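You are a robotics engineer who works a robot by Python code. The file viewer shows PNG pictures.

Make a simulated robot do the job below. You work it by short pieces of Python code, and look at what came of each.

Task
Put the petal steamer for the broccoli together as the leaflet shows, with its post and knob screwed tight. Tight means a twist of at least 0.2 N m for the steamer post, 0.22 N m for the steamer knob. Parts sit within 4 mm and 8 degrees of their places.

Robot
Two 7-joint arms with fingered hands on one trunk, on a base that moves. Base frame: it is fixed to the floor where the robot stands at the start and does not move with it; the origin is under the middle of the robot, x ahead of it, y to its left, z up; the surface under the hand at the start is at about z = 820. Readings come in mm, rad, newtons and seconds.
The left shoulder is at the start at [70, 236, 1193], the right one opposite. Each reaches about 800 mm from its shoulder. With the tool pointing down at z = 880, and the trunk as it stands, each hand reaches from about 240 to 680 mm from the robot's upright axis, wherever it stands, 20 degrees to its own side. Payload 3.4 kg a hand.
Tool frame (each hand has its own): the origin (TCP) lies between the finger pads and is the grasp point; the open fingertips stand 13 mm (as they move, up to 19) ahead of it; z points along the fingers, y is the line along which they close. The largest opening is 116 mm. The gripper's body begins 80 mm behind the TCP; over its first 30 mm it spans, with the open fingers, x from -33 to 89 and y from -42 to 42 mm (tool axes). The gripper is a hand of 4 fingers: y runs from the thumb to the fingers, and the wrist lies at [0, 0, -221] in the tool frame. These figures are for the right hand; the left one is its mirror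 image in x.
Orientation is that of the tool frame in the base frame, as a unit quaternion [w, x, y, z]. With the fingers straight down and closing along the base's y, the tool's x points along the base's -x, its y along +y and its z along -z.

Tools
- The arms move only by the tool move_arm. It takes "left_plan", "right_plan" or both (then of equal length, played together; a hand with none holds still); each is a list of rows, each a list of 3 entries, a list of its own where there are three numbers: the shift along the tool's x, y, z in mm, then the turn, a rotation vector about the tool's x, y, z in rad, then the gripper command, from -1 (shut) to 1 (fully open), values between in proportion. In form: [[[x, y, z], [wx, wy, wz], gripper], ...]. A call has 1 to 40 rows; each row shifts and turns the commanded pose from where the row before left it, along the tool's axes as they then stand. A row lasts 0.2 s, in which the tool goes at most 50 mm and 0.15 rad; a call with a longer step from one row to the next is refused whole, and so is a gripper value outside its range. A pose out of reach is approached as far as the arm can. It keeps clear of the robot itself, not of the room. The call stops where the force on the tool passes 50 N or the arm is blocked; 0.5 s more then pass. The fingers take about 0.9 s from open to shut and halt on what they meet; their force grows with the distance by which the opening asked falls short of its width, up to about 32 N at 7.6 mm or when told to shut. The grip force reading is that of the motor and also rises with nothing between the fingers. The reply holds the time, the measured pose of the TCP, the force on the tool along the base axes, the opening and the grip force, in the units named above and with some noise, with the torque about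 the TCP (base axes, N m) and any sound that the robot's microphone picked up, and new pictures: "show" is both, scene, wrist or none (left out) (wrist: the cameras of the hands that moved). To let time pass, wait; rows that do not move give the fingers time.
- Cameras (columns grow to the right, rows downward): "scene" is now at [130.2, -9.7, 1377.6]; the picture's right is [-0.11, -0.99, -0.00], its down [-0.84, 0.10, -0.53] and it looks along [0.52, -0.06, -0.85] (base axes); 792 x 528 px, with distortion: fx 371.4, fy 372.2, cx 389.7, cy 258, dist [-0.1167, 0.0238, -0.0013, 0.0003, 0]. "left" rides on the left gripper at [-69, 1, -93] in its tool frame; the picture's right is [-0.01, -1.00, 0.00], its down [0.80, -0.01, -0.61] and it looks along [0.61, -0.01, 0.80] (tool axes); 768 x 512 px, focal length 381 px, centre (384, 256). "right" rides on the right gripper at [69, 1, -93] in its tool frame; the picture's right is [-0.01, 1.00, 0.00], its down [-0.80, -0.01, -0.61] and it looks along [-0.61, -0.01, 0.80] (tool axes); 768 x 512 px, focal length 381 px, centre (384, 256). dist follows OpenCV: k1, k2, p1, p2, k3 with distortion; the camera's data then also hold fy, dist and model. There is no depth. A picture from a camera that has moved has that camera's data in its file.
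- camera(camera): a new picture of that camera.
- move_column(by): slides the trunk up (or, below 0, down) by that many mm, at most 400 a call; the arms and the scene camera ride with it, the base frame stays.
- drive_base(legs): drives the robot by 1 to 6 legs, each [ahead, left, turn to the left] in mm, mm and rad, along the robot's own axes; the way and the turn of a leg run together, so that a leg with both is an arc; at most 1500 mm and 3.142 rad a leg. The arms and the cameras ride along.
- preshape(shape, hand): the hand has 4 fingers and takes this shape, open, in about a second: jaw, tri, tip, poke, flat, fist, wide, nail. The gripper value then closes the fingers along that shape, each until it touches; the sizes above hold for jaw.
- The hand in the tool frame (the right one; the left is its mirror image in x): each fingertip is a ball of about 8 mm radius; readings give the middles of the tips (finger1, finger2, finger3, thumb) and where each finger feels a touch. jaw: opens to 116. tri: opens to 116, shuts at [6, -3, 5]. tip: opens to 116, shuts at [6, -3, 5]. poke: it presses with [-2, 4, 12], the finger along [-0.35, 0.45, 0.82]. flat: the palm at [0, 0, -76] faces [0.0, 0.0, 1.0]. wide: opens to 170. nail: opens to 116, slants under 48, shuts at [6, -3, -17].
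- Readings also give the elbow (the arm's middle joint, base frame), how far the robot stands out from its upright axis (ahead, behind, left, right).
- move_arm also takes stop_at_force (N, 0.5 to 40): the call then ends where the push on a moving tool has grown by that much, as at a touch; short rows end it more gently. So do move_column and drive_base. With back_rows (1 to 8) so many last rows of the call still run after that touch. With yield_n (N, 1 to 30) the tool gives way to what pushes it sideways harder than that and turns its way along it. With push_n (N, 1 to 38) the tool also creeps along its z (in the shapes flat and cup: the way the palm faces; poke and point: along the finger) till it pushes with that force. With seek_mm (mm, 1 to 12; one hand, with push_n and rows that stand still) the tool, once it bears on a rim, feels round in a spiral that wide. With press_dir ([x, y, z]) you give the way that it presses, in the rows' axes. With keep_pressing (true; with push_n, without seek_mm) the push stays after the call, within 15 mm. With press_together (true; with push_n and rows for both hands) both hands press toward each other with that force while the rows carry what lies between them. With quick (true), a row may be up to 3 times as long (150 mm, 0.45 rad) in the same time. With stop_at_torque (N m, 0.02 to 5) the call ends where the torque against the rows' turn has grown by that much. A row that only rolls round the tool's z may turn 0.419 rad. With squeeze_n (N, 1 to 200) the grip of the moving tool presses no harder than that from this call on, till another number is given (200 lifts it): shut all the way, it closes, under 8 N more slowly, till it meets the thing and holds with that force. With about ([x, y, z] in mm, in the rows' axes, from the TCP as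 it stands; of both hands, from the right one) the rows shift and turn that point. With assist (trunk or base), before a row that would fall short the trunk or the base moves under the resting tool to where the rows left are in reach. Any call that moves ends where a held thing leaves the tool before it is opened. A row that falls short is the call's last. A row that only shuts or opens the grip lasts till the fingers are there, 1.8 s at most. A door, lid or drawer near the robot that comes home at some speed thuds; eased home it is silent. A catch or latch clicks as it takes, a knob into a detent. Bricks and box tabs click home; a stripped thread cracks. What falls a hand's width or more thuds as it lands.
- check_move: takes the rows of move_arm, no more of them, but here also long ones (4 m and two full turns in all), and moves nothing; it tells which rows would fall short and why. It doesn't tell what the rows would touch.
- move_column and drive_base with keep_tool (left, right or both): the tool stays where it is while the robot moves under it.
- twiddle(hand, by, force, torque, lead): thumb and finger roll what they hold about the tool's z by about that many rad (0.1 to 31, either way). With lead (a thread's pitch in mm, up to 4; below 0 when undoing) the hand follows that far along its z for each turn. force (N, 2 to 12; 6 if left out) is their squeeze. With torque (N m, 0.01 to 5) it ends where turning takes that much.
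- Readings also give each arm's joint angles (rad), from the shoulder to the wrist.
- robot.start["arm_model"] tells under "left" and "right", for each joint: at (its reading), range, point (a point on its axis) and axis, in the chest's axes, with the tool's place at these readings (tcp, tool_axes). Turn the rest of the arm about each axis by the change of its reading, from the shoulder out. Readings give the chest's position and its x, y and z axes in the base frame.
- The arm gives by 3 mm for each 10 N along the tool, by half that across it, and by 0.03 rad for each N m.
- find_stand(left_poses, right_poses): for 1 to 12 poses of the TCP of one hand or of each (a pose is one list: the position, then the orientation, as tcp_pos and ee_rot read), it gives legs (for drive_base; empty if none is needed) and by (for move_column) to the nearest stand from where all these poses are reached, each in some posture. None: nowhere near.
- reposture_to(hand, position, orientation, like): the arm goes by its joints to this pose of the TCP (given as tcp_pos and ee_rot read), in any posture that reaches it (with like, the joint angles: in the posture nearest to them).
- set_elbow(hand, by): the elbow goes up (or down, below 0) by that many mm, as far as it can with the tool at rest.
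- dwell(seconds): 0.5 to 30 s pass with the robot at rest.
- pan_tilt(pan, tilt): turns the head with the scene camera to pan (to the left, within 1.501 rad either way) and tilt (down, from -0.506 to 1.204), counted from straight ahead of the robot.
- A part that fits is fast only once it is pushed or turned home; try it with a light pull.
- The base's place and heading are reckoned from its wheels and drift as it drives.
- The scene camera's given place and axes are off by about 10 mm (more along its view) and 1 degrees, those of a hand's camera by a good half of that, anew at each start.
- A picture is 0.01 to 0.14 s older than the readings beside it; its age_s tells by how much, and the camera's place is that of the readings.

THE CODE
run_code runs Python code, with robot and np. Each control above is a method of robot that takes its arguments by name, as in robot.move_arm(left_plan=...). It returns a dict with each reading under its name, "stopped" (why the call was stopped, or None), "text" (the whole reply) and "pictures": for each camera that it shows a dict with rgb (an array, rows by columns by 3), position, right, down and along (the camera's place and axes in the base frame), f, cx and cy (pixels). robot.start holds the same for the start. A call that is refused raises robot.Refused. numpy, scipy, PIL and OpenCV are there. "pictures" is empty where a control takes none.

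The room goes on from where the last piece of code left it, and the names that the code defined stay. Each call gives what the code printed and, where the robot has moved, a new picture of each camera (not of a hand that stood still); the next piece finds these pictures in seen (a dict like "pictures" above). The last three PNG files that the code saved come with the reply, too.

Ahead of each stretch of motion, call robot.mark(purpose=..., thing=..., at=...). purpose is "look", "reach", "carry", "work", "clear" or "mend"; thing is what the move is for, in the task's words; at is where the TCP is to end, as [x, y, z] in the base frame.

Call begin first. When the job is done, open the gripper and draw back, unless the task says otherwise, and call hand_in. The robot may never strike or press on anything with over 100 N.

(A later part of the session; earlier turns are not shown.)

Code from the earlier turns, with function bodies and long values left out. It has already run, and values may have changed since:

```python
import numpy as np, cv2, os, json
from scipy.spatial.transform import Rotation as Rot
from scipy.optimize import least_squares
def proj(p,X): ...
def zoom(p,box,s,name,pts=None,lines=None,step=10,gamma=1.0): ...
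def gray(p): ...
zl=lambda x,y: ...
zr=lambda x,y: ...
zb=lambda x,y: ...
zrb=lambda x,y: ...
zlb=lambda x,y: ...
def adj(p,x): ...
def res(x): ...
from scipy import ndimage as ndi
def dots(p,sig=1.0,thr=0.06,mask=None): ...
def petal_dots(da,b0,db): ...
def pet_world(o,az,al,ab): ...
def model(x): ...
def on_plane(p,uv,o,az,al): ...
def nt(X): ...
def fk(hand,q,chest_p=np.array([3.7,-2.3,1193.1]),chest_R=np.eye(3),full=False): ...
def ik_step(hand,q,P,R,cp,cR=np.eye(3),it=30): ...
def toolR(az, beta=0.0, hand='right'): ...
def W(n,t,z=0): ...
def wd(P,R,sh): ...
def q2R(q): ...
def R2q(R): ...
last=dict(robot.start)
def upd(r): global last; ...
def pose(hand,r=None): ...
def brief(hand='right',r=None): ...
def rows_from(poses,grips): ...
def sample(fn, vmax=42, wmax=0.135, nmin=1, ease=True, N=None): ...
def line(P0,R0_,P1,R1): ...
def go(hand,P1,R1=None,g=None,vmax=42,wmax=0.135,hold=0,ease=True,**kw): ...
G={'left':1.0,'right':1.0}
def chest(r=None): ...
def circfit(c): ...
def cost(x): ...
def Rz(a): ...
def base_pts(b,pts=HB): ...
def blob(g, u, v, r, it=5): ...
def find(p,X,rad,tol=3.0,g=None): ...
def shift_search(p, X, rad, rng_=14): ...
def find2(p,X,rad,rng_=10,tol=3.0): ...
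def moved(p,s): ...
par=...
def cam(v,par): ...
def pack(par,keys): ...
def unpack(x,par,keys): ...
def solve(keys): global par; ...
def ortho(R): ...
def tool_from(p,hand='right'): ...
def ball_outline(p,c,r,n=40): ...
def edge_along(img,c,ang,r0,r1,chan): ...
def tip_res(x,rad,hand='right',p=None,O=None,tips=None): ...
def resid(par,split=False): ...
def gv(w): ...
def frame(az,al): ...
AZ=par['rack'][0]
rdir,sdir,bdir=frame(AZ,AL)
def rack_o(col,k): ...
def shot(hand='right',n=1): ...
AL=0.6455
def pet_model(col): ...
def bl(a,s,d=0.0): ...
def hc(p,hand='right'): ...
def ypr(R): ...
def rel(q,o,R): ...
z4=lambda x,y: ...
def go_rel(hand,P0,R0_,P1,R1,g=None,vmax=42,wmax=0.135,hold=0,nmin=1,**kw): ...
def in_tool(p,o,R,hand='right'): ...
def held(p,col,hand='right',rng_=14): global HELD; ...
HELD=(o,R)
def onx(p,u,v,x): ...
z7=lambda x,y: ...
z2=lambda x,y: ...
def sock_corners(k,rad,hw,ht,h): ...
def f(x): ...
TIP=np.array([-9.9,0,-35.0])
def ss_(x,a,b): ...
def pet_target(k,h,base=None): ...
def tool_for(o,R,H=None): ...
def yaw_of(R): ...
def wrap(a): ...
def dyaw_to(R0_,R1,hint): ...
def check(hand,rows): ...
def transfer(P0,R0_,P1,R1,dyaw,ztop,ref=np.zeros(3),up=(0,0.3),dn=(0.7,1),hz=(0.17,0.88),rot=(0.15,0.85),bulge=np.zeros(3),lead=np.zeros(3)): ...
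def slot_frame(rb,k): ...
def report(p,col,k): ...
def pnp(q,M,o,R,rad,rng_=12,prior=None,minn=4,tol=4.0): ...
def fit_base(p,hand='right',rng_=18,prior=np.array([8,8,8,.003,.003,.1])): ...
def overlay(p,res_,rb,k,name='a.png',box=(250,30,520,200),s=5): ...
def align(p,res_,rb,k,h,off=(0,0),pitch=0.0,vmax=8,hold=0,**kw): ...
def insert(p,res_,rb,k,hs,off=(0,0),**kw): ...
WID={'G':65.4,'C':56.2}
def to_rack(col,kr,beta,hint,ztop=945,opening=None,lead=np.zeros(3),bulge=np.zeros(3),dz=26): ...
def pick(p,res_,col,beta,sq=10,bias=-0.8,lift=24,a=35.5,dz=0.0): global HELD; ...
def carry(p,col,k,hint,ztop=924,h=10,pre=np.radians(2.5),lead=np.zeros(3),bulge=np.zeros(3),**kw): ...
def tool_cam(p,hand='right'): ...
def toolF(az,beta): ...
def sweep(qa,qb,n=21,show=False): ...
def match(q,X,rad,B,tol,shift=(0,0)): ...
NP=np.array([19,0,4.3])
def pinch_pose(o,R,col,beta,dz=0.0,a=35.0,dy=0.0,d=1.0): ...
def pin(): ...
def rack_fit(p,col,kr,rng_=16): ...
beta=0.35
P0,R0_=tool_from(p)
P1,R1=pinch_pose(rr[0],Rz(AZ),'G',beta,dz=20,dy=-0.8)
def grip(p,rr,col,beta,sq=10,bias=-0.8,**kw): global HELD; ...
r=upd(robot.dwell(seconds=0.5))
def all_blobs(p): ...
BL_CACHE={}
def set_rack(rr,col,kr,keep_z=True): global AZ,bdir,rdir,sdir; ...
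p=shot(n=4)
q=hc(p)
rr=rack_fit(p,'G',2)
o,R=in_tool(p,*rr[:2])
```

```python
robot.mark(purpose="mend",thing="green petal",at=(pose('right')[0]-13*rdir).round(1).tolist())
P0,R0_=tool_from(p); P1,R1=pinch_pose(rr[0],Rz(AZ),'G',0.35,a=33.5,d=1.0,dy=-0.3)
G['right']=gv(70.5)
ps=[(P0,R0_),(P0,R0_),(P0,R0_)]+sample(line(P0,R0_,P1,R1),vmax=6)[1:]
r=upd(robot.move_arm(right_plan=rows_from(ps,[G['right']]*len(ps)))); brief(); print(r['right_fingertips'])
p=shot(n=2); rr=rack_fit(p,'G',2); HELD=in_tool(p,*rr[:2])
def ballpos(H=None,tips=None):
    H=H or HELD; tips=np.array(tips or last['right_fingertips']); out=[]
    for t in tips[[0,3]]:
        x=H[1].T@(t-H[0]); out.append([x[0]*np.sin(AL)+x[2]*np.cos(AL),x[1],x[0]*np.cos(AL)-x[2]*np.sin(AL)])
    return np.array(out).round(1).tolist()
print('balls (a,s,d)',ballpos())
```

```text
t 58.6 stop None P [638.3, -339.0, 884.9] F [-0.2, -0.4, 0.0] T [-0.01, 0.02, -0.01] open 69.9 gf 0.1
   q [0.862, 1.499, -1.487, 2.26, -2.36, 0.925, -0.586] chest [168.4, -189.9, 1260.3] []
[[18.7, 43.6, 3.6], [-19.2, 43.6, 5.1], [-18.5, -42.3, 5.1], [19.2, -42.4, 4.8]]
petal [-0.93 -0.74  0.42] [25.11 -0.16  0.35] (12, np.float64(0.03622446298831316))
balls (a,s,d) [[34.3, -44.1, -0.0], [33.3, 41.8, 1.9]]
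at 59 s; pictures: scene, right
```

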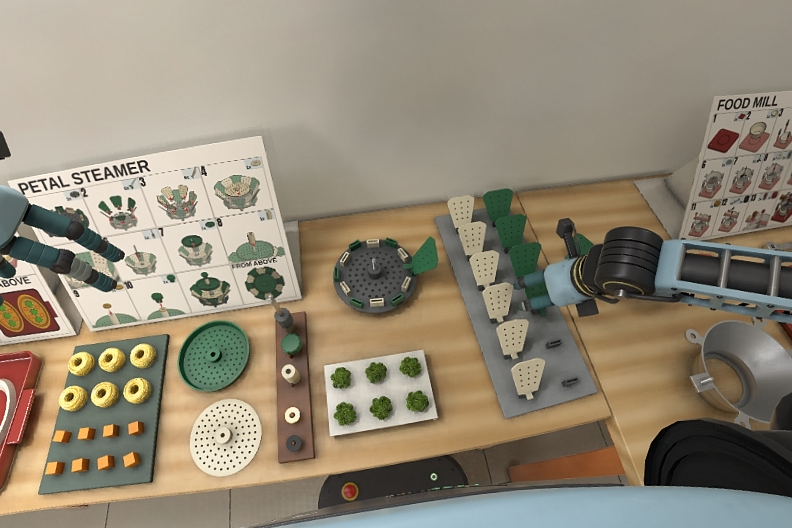

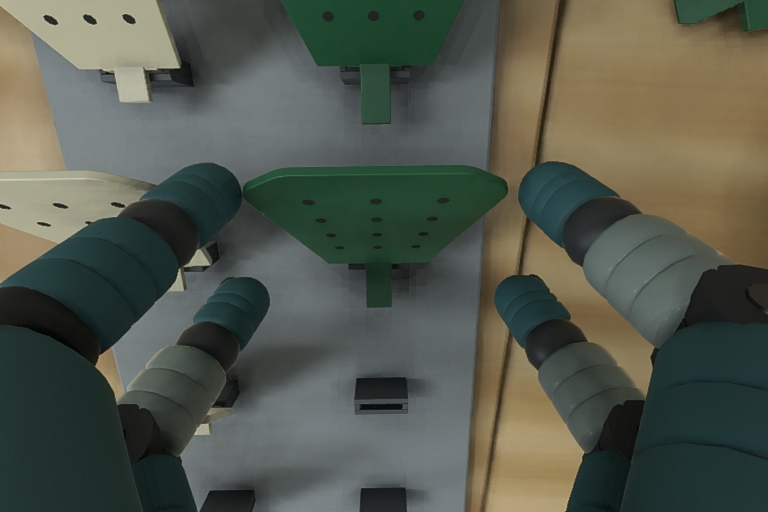

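```python
G['right']=gv(58)
r=upd(robot.move_arm(right_plan=[[[0,-1.1,0],[0,0,0],gv(70.5)],[[0,0,0],[0,0,0],G['right']],[[0,0,0],[0,0,0],G['right']]],squeeze_n=4)); brief(); print(r['right_fingertips'])
p=shot(n=2); rr=held(p,'G'); print(ypr(rr[1]),Rz(AZ).T@(rr[0]-rack_o('G',2)),rr[2:],'pin',pin(),'balls (a,s,d)',ballpos())
```

```text
t 60.2 stop None P [636.6, -335.8, 884.6] F [0.4, -0.6, -0.4] T [0.01, -0.01, -0.01] open 58.9 gf 1.6
   q [0.862, 1.497, -1.487, 2.265, -2.363, 0.93, -0.581] chest [168.4, -190.0, 1260.3] ['right_touch: [[18.8, 32.9, 5.6], -, -, [19.3, -33.0, 5.1]]']
[[19.2, 39.4, 5.0], [-18.8, 35.2, 5.1], [-19.2, -34.1, 4.5], [19.5, -39.0, 6.1]]
[25.34 -0.35  1.05] [-0.65 -1.69  0.92] (12, np.float64(0.03290399702100229)) pin [21.04  1.19  4.54] balls (a,s,d) [[33.8, -38.2, -0.1], [32.2, 40.1, 2.4]]
at 60 s; pictures: scene, right
```

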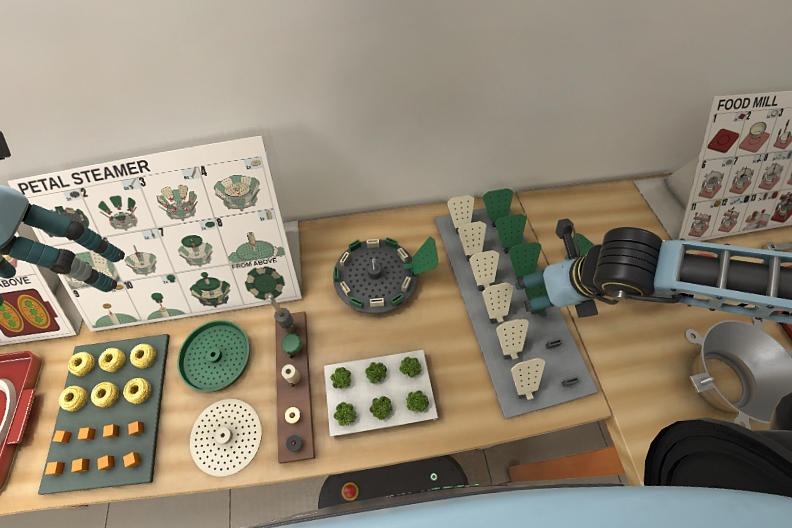

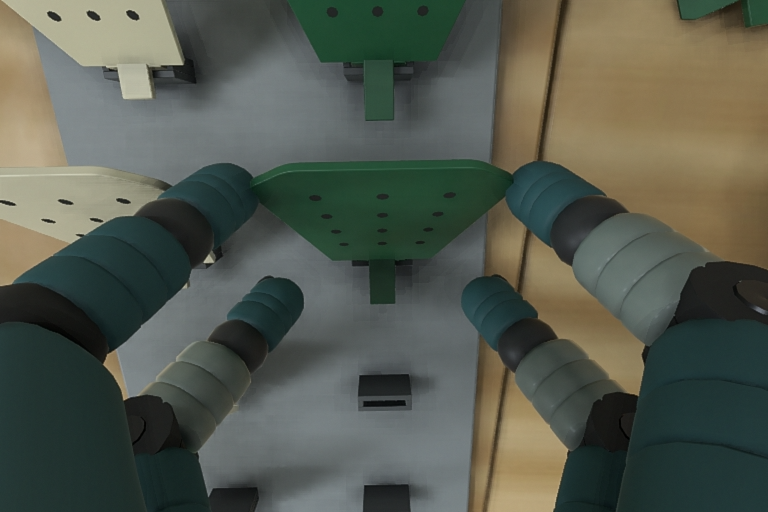

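```python
G['right']=gv(54.5)
r=upd(robot.move_arm(right_plan=[[[0,0,0],[0,0,0],G['right']]]*2)); brief(); print(r['right_fingertips'])
p=shot(n=2); rr=held(p,'G'); print(ypr(rr[1]),Rz(AZ).T@(rr[0]-rack_o('G',2)),rr[2:],'pin',pin(),'balls (a,s,d)',ballpos())
```

```text
t 60.8 stop None P [636.5, -335.9, 884.6] F [0.7, 0.0, -0.1] T [-0.02, -0.04, 0.0] open 56.3 gf 3.5
   q [0.862, 1.497, -1.487, 2.265, -2.363, 0.93, -0.581] chest [168.4, -190.0, 1260.3] ['right_touch: [[18.3, 33.0, 5.7], -, -, [18.2, -33.2, 3.6]]']
[[19.2, 39.4, 5.0], [-19.2, 30.9, 4.2], [-19.2, -31.3, 4.0], [18.9, -39.8, 3.4]]
[25.39 -0.39  1.4 ] [-0.79 -1.75  0.9 ] (12, np.float64(0.036790182593897616)) pin [21.06  1.34  4.45] balls (a,s,d) [[33.9, -38.1, -0.2], [32.9, 41.1, 0.1]]
at 61 s; pictures: scene
```

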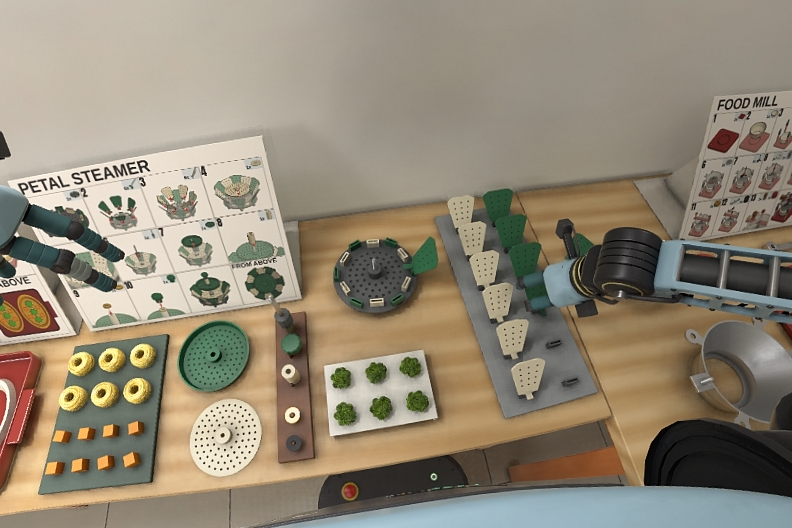

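```python
def hstat(p,col):
    rr=held(p,col); print('petal ypr',ypr(rr[1]),rr[2:],'pin',pin(),'tilt in hand',np.degrees(Rot.from_matrix(HELD[1]).as_euler('YXZ')),'balls',ballpos(tips=[[19,39,5],0,0,[19,-39,5]] if False else None)); return rr
hstat(p,'G')
P0,R0_=tool_from(p)
robot.mark(purpose="carry",thing="green petal",at=(P0+[0,0,22]).round(1).tolist())
r=go_rel('right',P0,R0_,P0+[0,0,22],R0_,vmax=9); brief()
p=shot(n=2); rr=hstat(p,'G')
r=upd(robot.dwell(seconds=1.0)); brief(); p=shot(n=2); rr=hstat(p,'G')
```

```text
petal ypr [25.39 -0.39  1.4 ] (12, np.float64(0.03679018261496011)) pin [21.06  1.34  4.45] tilt in hand [ 160.46   -1.76 -179.67] balls [[33.9, -38.1, -0.2], [32.9, 41.1, 0.1]]
t 62.3 stop stopped in row 4 (right hand): the held thing left the tool; the commanded pose is now the measured one P [636.2, -338.0, 906.0] F [-1.7, -0.6, 0.9] T [0.01, 0.04, -0.01] open 53.9 gf 0.1
   q [0.888, 1.536, -1.454, 2.311, -2.304, 0.965, -0.609] chest [168.4, -189.9, 1260.3] []
Traceback (most recent call last):
  File "code54", line 8, in <module>
    p=shot(n=2); rr=hstat(p,'G')
                    ~~~~~^^^^^^^
  File "code54", line 3, in hstat
    rr=held(p,col); print('petal ypr',ypr(rr[1]),rr[2:],'pin',pin(),'tilt in hand',np.degrees(Rot.from_matrix(HELD[1]).as_euler('YXZ')),'balls',ballpos(tips=[[19,39,5],0,0,[19,-39,5]] if False else None)); return rr
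  File "code29", line 5, in held
    HELD=in_tool(p,*res_[:2],hand); return res_
                    ~~~~^^^^
TypeError: 'NoneType' object is not subscriptable
at 62 s; pictures: scene, right
```

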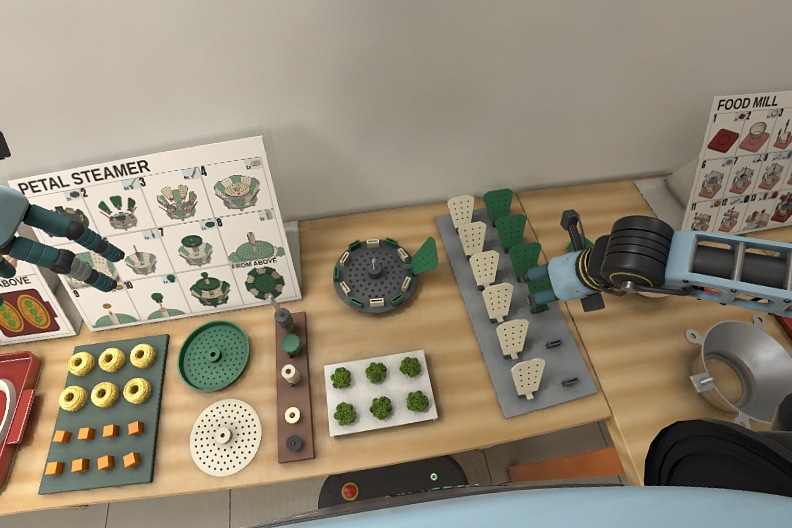

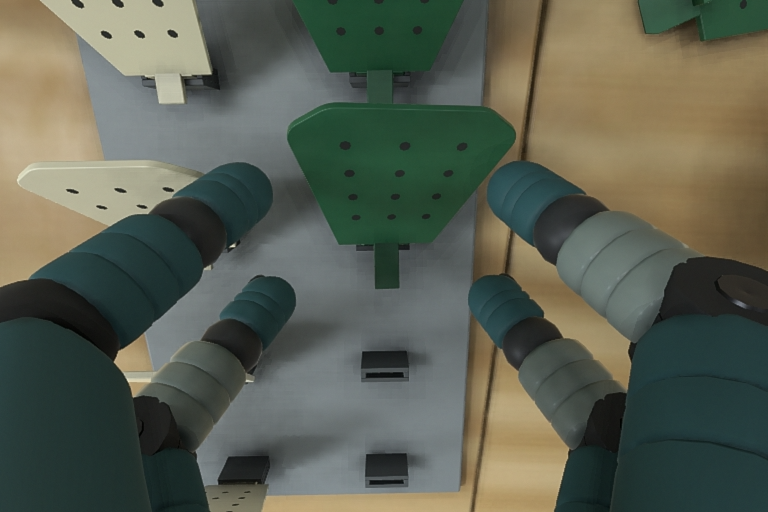

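```python
def pnp_manual(q,M,uv,o,R):
    f=lambda x:(proj(q,o+x[:3]+M@(Rot.from_rotvec(x[3:]).as_matrix()@R).T)-uv).ravel()
    s=least_squares(f,np.zeros(6),x_scale=[1,1,1,.02,.02,.02]); return o+s.x[:3],Rot.from_rotvec(s.x[3:]).as_matrix()@R,len(M),np.std(s.fun)
p=shot(n=3); q=hc(p); M=pet_model('G')
r0=pnp_manual(q,M[[0,2,9,11]],np.array([[426,216],[356,217],[462,146],[345,146]]),rack_o('G',2),Rz(AZ))
rr=pnp(q,M,r0[0],r0[1],1.4,rng_=4); r3=rack_fit(p,'G',3)
o2=r3[0]-par['rack'][15]*rdir
print(rr[2:],Rz(AZ).T@(rr[0]-o2),ypr(Rz(AZ).T@rr[1]),'tip rel slot top',Rz(AZ).T@(rr[0]+rr[1]@TIP-o2)-[-9.9,0,-17])
zoom(p,(280,90,530,300),5,'a.png',gamma=0.6,step=20)
```

```text
Traceback (most recent call last):
  File "code55", line 7, in <module>
    rr=pnp(q,M,r0[0],r0[1],1.4,rng_=4); r3=rack_fit(p,'G',3)
                                           ~~~~~~~~^^^^^^^^^
  File "code48", line 13, in rack_fit
    rr=pnp(hc(p),pet_model(col),rack_o(col,kr),Rz(AZ),1.4,rng_=rng_,prior=np.array([5,5,5,.03,.03,.03])); print('petal',rr[0]-rack_o(col,kr),ypr(rr[1]),rr[2:]); return rr
                                                                                                                        ~~^^^
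TypeError: 'NoneType' object is not subscriptable
at 62 s; pictures: none, as the robot has not moved
```

```python
o2=rack_o('G',2)
print(rr[2:],Rz(AZ).T@(rr[0]-o2),ypr(Rz(AZ).T@rr[1]),'tip rel slot top',Rz(AZ).T@(rr[0]+rr[1]@TIP-o2)-[-9.9,0,-17])
HELD=in_tool(p,*rr[:2]); print(ballpos())
zoom(p,(280,90,530,300),4,'a.png',gamma=0.6,step=20)
```

```text
(12, np.float64(0.024611728288982983)) [ 6.6  -3.89  8.57] [ 0.04 12.39  7.75] tip rel slot top [-0.61  0.81 -6.18]
[[37.7, -25.4, -22.5], [30.8, 44.9, -16.0]]
at 62 s; pictures: a.png
```

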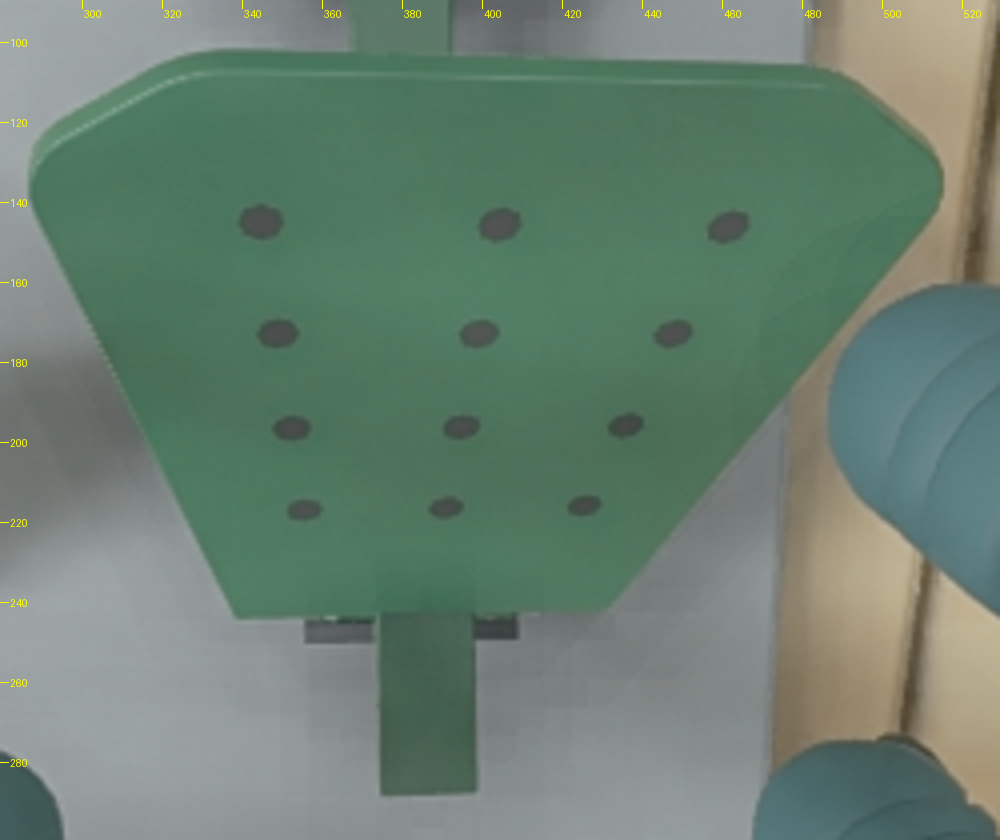

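```python
NP=np.array([19,0,5.0]); PINCH=NP
def hold_pose(o,R,beta,a,d,dy=0.0):
    Rt=R@toolF(0.0,beta); return o+R@bl(a,dy,d)-Rt@NP,Rt
def ballpos(H=None):
    H=H or HELD; x=H[1].T@(NP-H[0]); return np.round([x[0]*np.sin(AL)+x[2]*np.cos(AL),x[1],x[0]*np.cos(AL)-x[2]*np.sin(AL)],1)
def pin(): return HELD[0]+HELD[1]@bl(22,0,1.2)
def hstat(p,col,rng_=14):
    rr=held(p,col,rng_=rng_); e=np.degrees(Rot.from_matrix(HELD[1].T).as_rotvec()*0+Rot.from_matrix(toolF(0,0).T@HELD[1].T).as_rotvec())
    print('petal ypr',ypr(rr[1]),rr[2],round(rr[3],2),'| balls a,s,d',ballpos(),'| tool-petal rot',e); return rr
P0,R0_=tool_from(p); A=hold_pose(rr[0],rr[1],0.35,23,-11); Bp=hold_pose(rr[0],rr[1],0.35,23,2.2)
G['right']=gv(67)
ps=sample(line(P0,R0_,*A),vmax=7,wmax=0.06)+sample(line(*A,*Bp),vmax=5)[1:]
robot.mark(purpose="mend",thing="green petal",at=Bp[0].round(1).tolist())
rows=rows_from(ps,[G['right']]*len(ps)); print(len(rows),check('right',rows)[:60])
r=upd(robot.move_arm(right_plan=rows)); brief(); print(r['right_fingertips'])
p=shot(n=2); HELD=in_tool(p,*rr[:2]); rr=hstat(p,'G')
```

```text
10 every row is in reach
right fingertips at the last pose, as 
t 64.7 stop None P [643.1, -343.2, 885.3] F [0.1, 0.7, -0.3] T [-0.08, -0.01, -0.01] open 67.4 gf 0.1
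   q [0.911, 1.447, -1.414, 2.068, -1.869, 0.995, -0.918] chest [168.7, -189.9, 1260.3] []
[[18.9, 42.7, 5.0], [-18.6, 40.4, 5.1], [-18.9, -41.0, 5.0], [19.6, -41.0, 4.6]]
petal ypr [25.27 12.34  7.71] 12 0.04 | balls a,s,d [22.1 -1.1  1.3] | tool-petal rot [-0.01 19.96 -0.21]
at 65 s; pictures: scene, right
```

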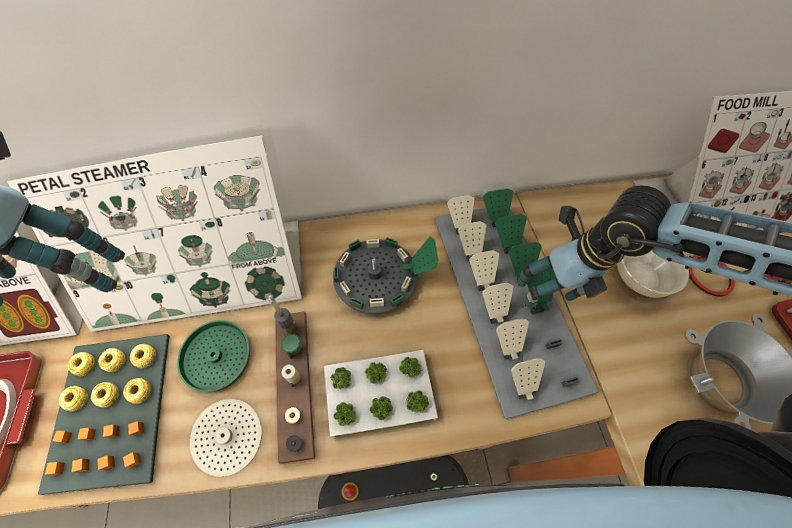

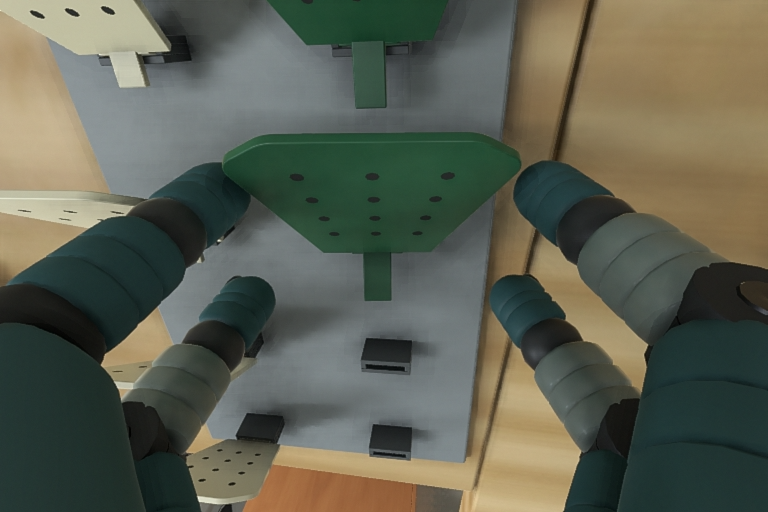

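```python
def width(col,a): return 2*((18.8+(a+17.4)*0.268) if col=='G' else (16.4+(a+17.4)*0.224))
def close_on(p,rr,col,beta,a=22.5,d=3.0,short=4.4,sq=1.5):
    P0,R0_=tool_from(p); P1,R1=hold_pose(rr[0],rr[1],beta,a,d)
    g0=G['right']; G['right']=gv(width(col,a)-short)
    ps=[(P0,R0_),(P1,R1),(P1,R1),(P1,R1)]
    r=upd(robot.move_arm(right_plan=rows_from(ps,[g0,G['right'],G['right']]),squeeze_n=sq)); brief(); print(r['right_fingertips'])
    p=shot(n=2); rr=hstat(p,col); return p,rr
p,rr=close_on(p,rr,'G',0.35)
```

```text
t 65.9 stop None P [644.2, -340.2, 882.7] F [0.2, -0.4, 0.2] T [-0.02, 0.0, 0.0] open 55.1 gf 1.6
   q [0.911, 1.436, -1.414, 2.066, -1.876, 0.998, -0.901] chest [168.6, -189.9, 1260.3] ['right_touch: [[17.7, 31.9, 0.7], -, -, [19.0, -31.0, -1.3]]']
[[19.3, 38.2, 4.6], [-19.1, 34.0, 5.0], [-18.5, -33.4, 5.1], [19.4, -35.9, 5.3]]
Traceback (most recent call last):
  File "code58", line 9, in <module>
    p,rr=close_on(p,rr,'G',0.35)
         ~~~~~~~~^^^^^^^^^^^^^^^
  File "code58", line 8, in close_on
    p=shot(n=2); rr=hstat(p,col); return p,rr
                    ~~~~~^^^^^^^
  File "code57", line 9, in hstat
    rr=held(p,col,rng_=rng_); e=np.degrees(Rot.from_matrix(HELD[1].T).as_rotvec()*0+Rot.from_matrix(toolF(0,0).T@HELD[1].T).as_rotvec())
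  File "code29", line 5, in held
    HELD=in_tool(p,*res_[:2],hand); return res_
                    ~~~~^^^^
TypeError: 'NoneType' object is not subscriptable
at 66 s; pictures: scene, right
```

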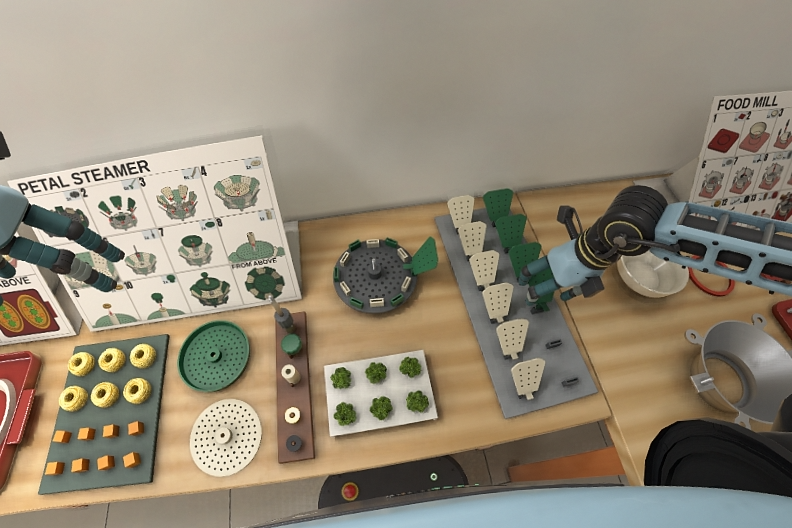

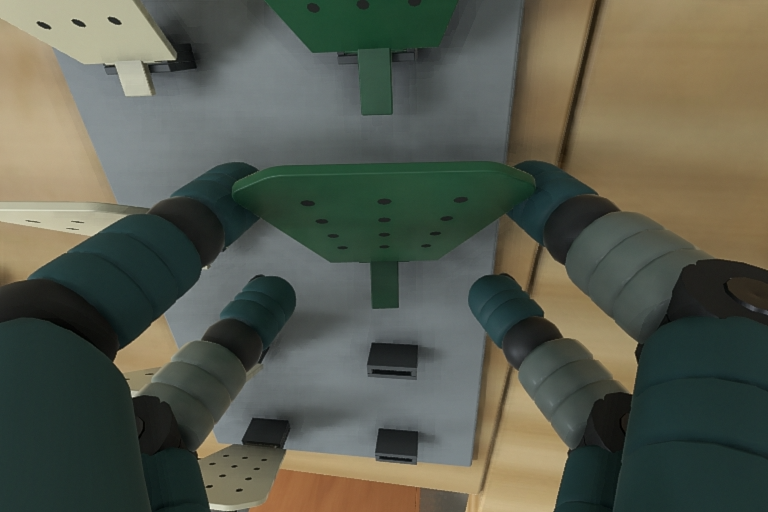

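```python
def pnp_wide(q,M,o,R,rad=1.4,rng_=40,prior=None):
    best=None; c=o+R@bl(22,0,0)
    for dp in (0,-6,6,-12,12,-20,20):
        Rd=Rot.from_rotvec(R[:,1]*np.radians(dp)).as_matrix()
        rr=pnp(q,M,c+Rd@(o-c),Rd@R,rad,rng_=rng_,prior=prior,minn=6,tol=5.0)
        if rr is not None and rr[3]<0.2 and (best is None or rr[2]>best[2]): best=rr
        if best is not None and best[2]>=11: break
    return best
def held(p,col,hand='right',rng_=40):
    global HELD
    P,Rt=tool_from(p,hand); res_=pnp_wide(hc(p,hand),pet_model(col),P+Rt@HELD[0],Rt@HELD[1],rng_=40)
    HELD=in_tool(p,*res_[:2],hand); return res_
p=shot(n=2); rr=hstat(p,'G'); print('tip rel slot top',Rz(AZ).T@(rr[0]+rr[1]@TIP-o2)-[-9.9,0,-17])
r=upd(robot.dwell(seconds=1.0)); brief(); p=shot(n=2); rr=hstat(p,'G')
```

```text
petal ypr [24.92  9.19  8.48] 12 0.03 | balls a,s,d [22.6  1.4  6.6] | tool-petal rot [-0.81 16.78  0.32]
tip rel slot top [-0.74  2.22 -6.29]
t 66.9 stop None P [644.3, -340.2, 882.8] F [1.0, 0.8, -0.2] T [0.03, 0.0, 0.02] open 55.1 gf 1.6
   q [0.911, 1.436, -1.414, 2.066, -1.876, 0.998, -0.901] chest [168.6, -189.9, 1260.3] ['right_touch: [[19.3, 32.8, 1.3], -, -, [19.4, -31.5, -0.4]]']
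petal ypr [24.92  9.25  8.58] 12 0.03 | balls a,s,d [22.4  1.5  6.7] | tool-petal rot [-0.91 16.84  0.29]
at 67 s; pictures: scene
```

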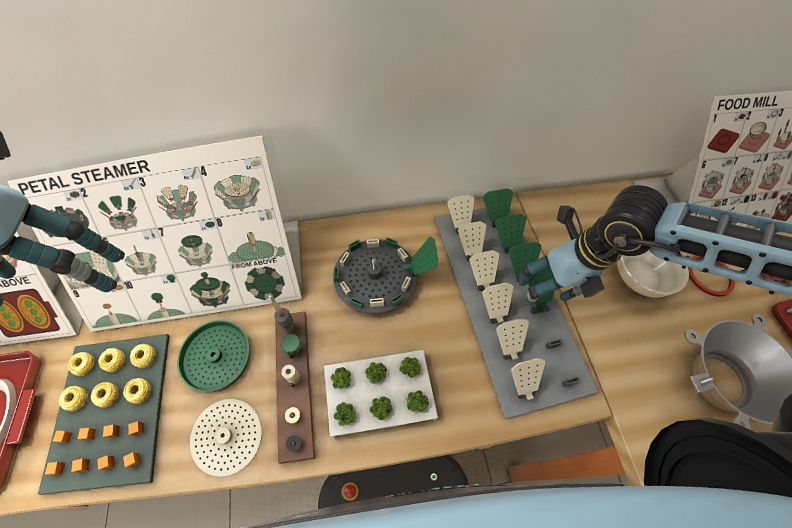

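```python
P0,R0_=tool_from(p)
robot.mark(purpose="carry",thing="green petal",at=(P0+[0,0,14]).round(1).tolist())
r=go_rel('right',P0,R0_,P0+[0,0,14],R0_,vmax=5); brief()
p=shot(n=2); rr=hstat(p,'G'); print('tip rel slot top',Rz(AZ).T@(rr[0]+rr[1]@TIP-o2)-[-9.9,0,-17])
r=upd(robot.dwell(seconds=1.0)); brief(); p=shot(n=2); rr=hstat(p,'G')
```

```text
t 68.4 stop None P [643.6, -339.8, 897.6] F [-0.8, 0.1, 0.1] T [-0.01, 0.02, -0.02] open 55.1 gf 1.6
   q [0.93, 1.457, -1.391, 2.091, -1.848, 1.031, -0.906] chest [168.6, -189.9, 1260.3] ['right_touch: [[18.4, 32.6, 0.4], -, -, [19.7, -30.0, -0.9]]']
petal ypr [23.77  0.33  8.52] 9 0.06 | balls a,s,d [21.9  1.5  5.8] | tool-petal rot [-1.02  7.85  0.35]
tip rel slot top [8.44 1.16 3.57]
t 69.4 stop None P [643.5, -340.0, 897.5] F [0.3, 0.2, -0.5] T [-0.07, 0.01, 0.0] open 54.9 gf 2.1
   q [0.93, 1.457, -1.391, 2.091, -1.848, 1.031, -0.906] chest [168.6, -189.9, 1260.3] ['right_touch: [[19.2, 31.8, -0.1], -, -, [19.3, -31.3, -0.8]]']
petal ypr [23.72 -0.12  8.54] 10 0.04 | balls a,s,d [21.8  1.5  5.8] | tool-petal rot [-1.06  7.39  0.37]
at 69 s; pictures: scene, right
```

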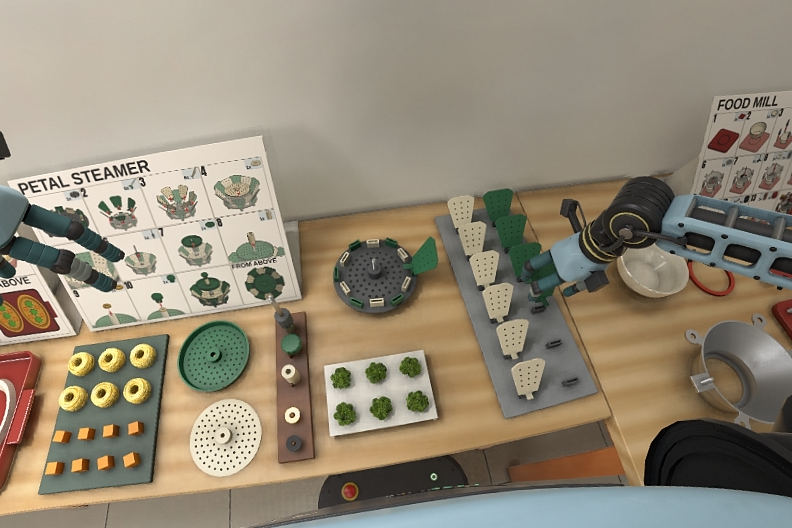

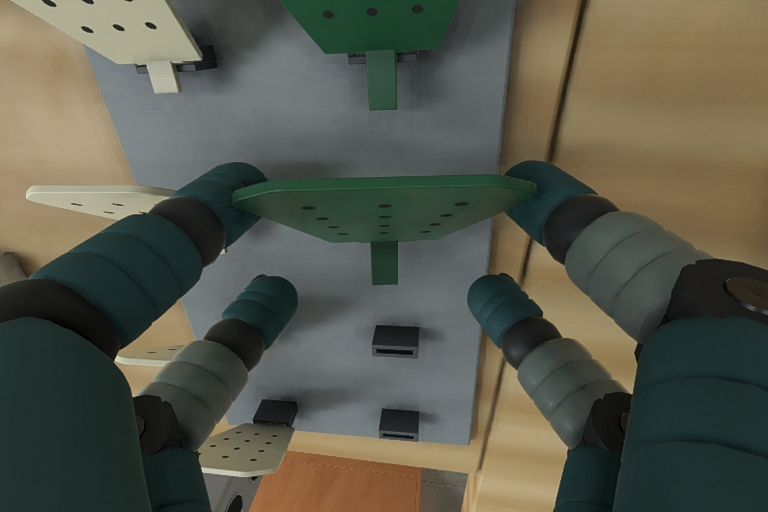

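```python
INRACK={('G',k) for k in (3,4,5)}|{('C',k) for k in range(6)}
def fit_rack(p,skip=(),rng_=10):
    o=rack_o('G',2); R=Rz(AZ)
    M=np.concatenate([R.T@(rack_o(*ck)-o)+pet_model(ck[0]) for ck in INRACK if ck not in skip])
    rr=pnp(hc(p),M,o,R,1.4,rng_=rng_,prior=np.array([3,3,3,.003,.003,.01]),tol=3.0)
    return rr
p=shot(n=3); rr=hstat(p,'G'); rk=fit_rack(p); print(rk[0]-rack_o('G',2),ypr(rk[1]),rk[2:])
def rack_slot(rk,col,kr):
    o=rk[0]+rk[1]@(Rz(AZ).T@(rack_o(col,kr)-rack_o('G',2))); return o+rk[1]@np.array([-9.9,0,-17]),rk[1]
so,sR=rack_slot(rk,'G',2); print('tip-slot',sR.T@(rr[0]+rr[1]@TIP-so),ypr(sR.T@rr[1]))
L=[]
for col,kr in (('G',0),('G',1),('G',2),('G',3)):
    s0,_=rack_slot(rk,col,kr)
    for hw,ht in ((11.9,3.9),(9.4,1.5)): c=s0+sock_corners(0,0,hw,ht,0)@sR.T; L.append(proj(hc(p),np.r_[c,c[:1]]))
zoom(p,(300,30,480,450),2.6,'a.png',lines=L,gamma=0.6,step=0)
```

```text
petal ypr [23.73 -0.12  8.52] 10 0.04 | balls a,s,d [21.8  1.5  5.8] | tool-petal rot [-1.04  7.39  0.38]
[ 2.13  0.67 -1.84] [25.27 -0.25 -0.3 ] (10, np.float64(0.07390548499558926))
tip-slot [6.59 1.45 5.22] [-1.54  0.14  8.81]
at 69 s; pictures: a.png
```

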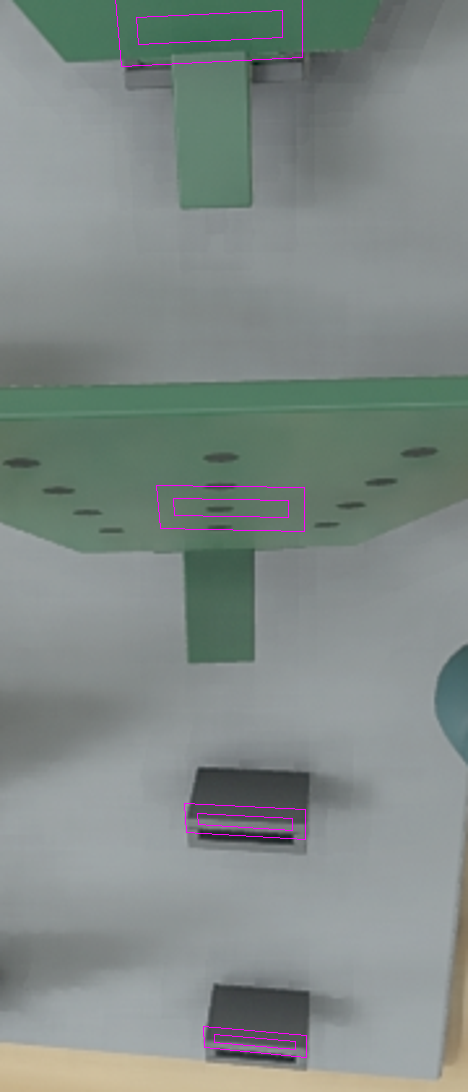

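```python
def fit_rack(p,skip=(),rng_=12):
    o=rack_o('G',2); R=Rz(AZ); q=hc(p); nin=R@bl(0,0,-1)
    use=[ck for ck in INRACK if ck not in skip and (q['position']-rack_o(*ck))@nin>25]
    M=np.concatenate([R.T@(rack_o(*ck)-o)+pet_model(ck[0]) for ck in use])
    return pnp(q,M,o,R,1.4,rng_=rng_,prior=np.array([3,3,3,.003,.003,.01]),tol=3.0)
rk=fit_rack(p); print(rk[0]-rack_o('G',2),ypr(rk[1]),rk[2:])
so,sR=rack_slot(rk,'G',2); print('tip-slot',sR.T@(rr[0]+rr[1]@TIP-so),ypr(sR.T@rr[1]))
L=[]
for col,kr in (('G',0),('G',1),('G',2),('G',3)):
    s0,_=rack_slot(rk,col,kr)
    for hw,ht in ((11.9,3.9),(9.4,1.5)): c=s0+sock_corners(0,0,hw,ht,0)@sR.T; L.append(proj(hc(p),np.r_[c,c[:1]]))
zoom(p,(330,310,450,450),6,'a.png',lines=L,gamma=0.6,step=0)
```

```text
[-0.03 -0.83 -1.02] [25.21  0.01 -0.09] (6, np.float64(0.039044332566078095))
tip-slot [9.23 1.84 4.37] [-1.48 -0.12  8.61]
at 69 s; pictures: a.png
```

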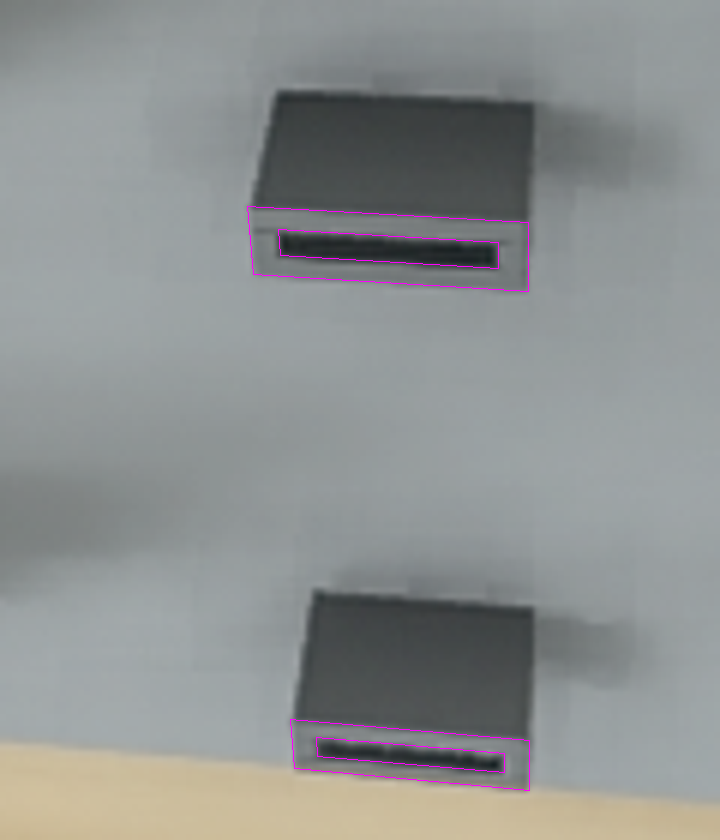

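```python
def move_petal(p,so,sR,hs,off=(0,0),pitch=0.0,vmax=6,**kw):
    Rp=sR@Rot.from_rotvec([0,pitch,0]).as_matrix(); P0,R0_=tool_from(p); ref=HELD[0]+HELD[1]@TIP
    T=[tool_for(so+sR@np.array([off[0],off[1],h])-Rp@TIP,Rp) for h in hs]
    f=line(P0+R0_@ref,R0_,T[0][0]+T[0][1]@ref,T[0][1])
    def fn(s): X,R=f(s); return X-R@ref,R
    ps=sample(fn,vmax=vmax,wmax=0.06)+T[1:]
    return upd(robot.move_arm(right_plan=rows_from(ps,[G['right']]*len(ps)),**kw))
robot.mark(purpose="mend",thing="green petal",at=(pose('right')[0]-[0,0,20]).round(1).tolist())
r=move_petal(p,so,sR,[3.0]); brief()
p=shot(n=3); rr=hstat(p,'G'); rk=fit_rack(p); so,sR=rack_slot(rk,'G',2); print(rk[2:],'tip-slot',sR.T@(rr[0]+rr[1]@TIP-so),ypr(sR.T@rr[1]))
```

```text
t 71.1 stop None P [634.1, -338.0, 895.2] F [1.1, 0.2, -0.1] T [-0.01, 0.01, 0.0] open 54.5 gf 0.9
   q [0.927, 1.401, -1.405, 2.171, -2.053, 1.169, -0.754] chest [168.6, -189.8, 1260.3] ['right_touch: [[18.3, 32.7, 0.2], -, -, [19.1, -30.7, -1.2]]']
Traceback (most recent call last):
  File "code63", line 11, in <module>
    p=shot(n=3); rr=hstat(p,'G'); rk=fit_rack(p); so,sR=rack_slot(rk,'G',2); print(rk[2:],'tip-slot',sR.T@(rr[0]+rr[1]@TIP-so),ypr(sR.T@rr[1]))
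                    ~~~~~^^^^^^^
  File "code57", line 9, in hstat
    rr=held(p,col,rng_=rng_); e=np.degrees(Rot.from_matrix(HELD[1].T).as_rotvec()*0+Rot.from_matrix(toolF(0,0).T@HELD[1].T).as_rotvec())
  File "code59", line 13, in held
    HELD=in_tool(p,*res_[:2],hand); return res_
                    ~~~~^^^^
TypeError: 'NoneType' object is not subscriptable
at 71 s; pictures: scene, right
```

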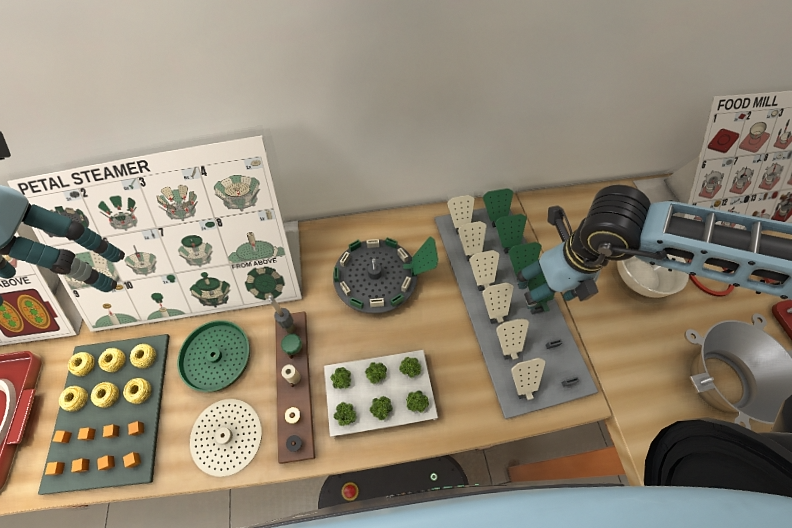

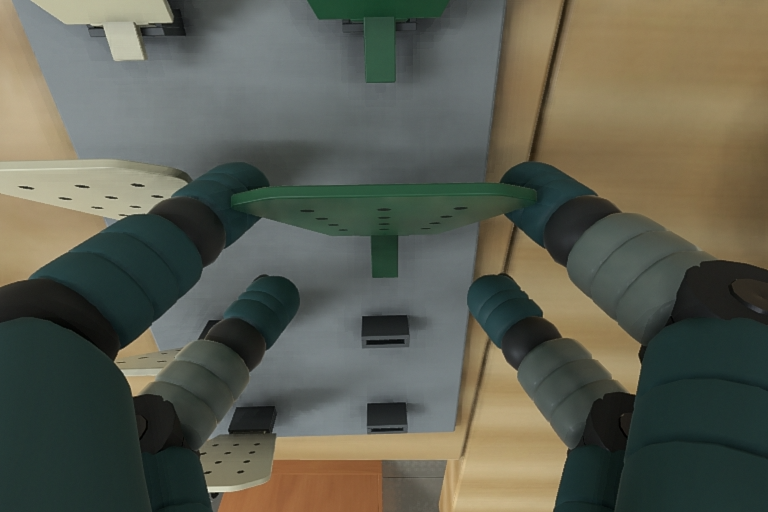

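```python
zoom(p,(290,175,480,290),7,'a.png',gamma=0.6,step=10)
zoom(p,(340,305,430,440),8,'b.png',gamma=0.6,step=10)
zoom(p,(300,0,460,95),8,'c.png',gamma=0.6,step=10)
```

```text
at 71 s; pictures: a.png, b.png, c.png
```

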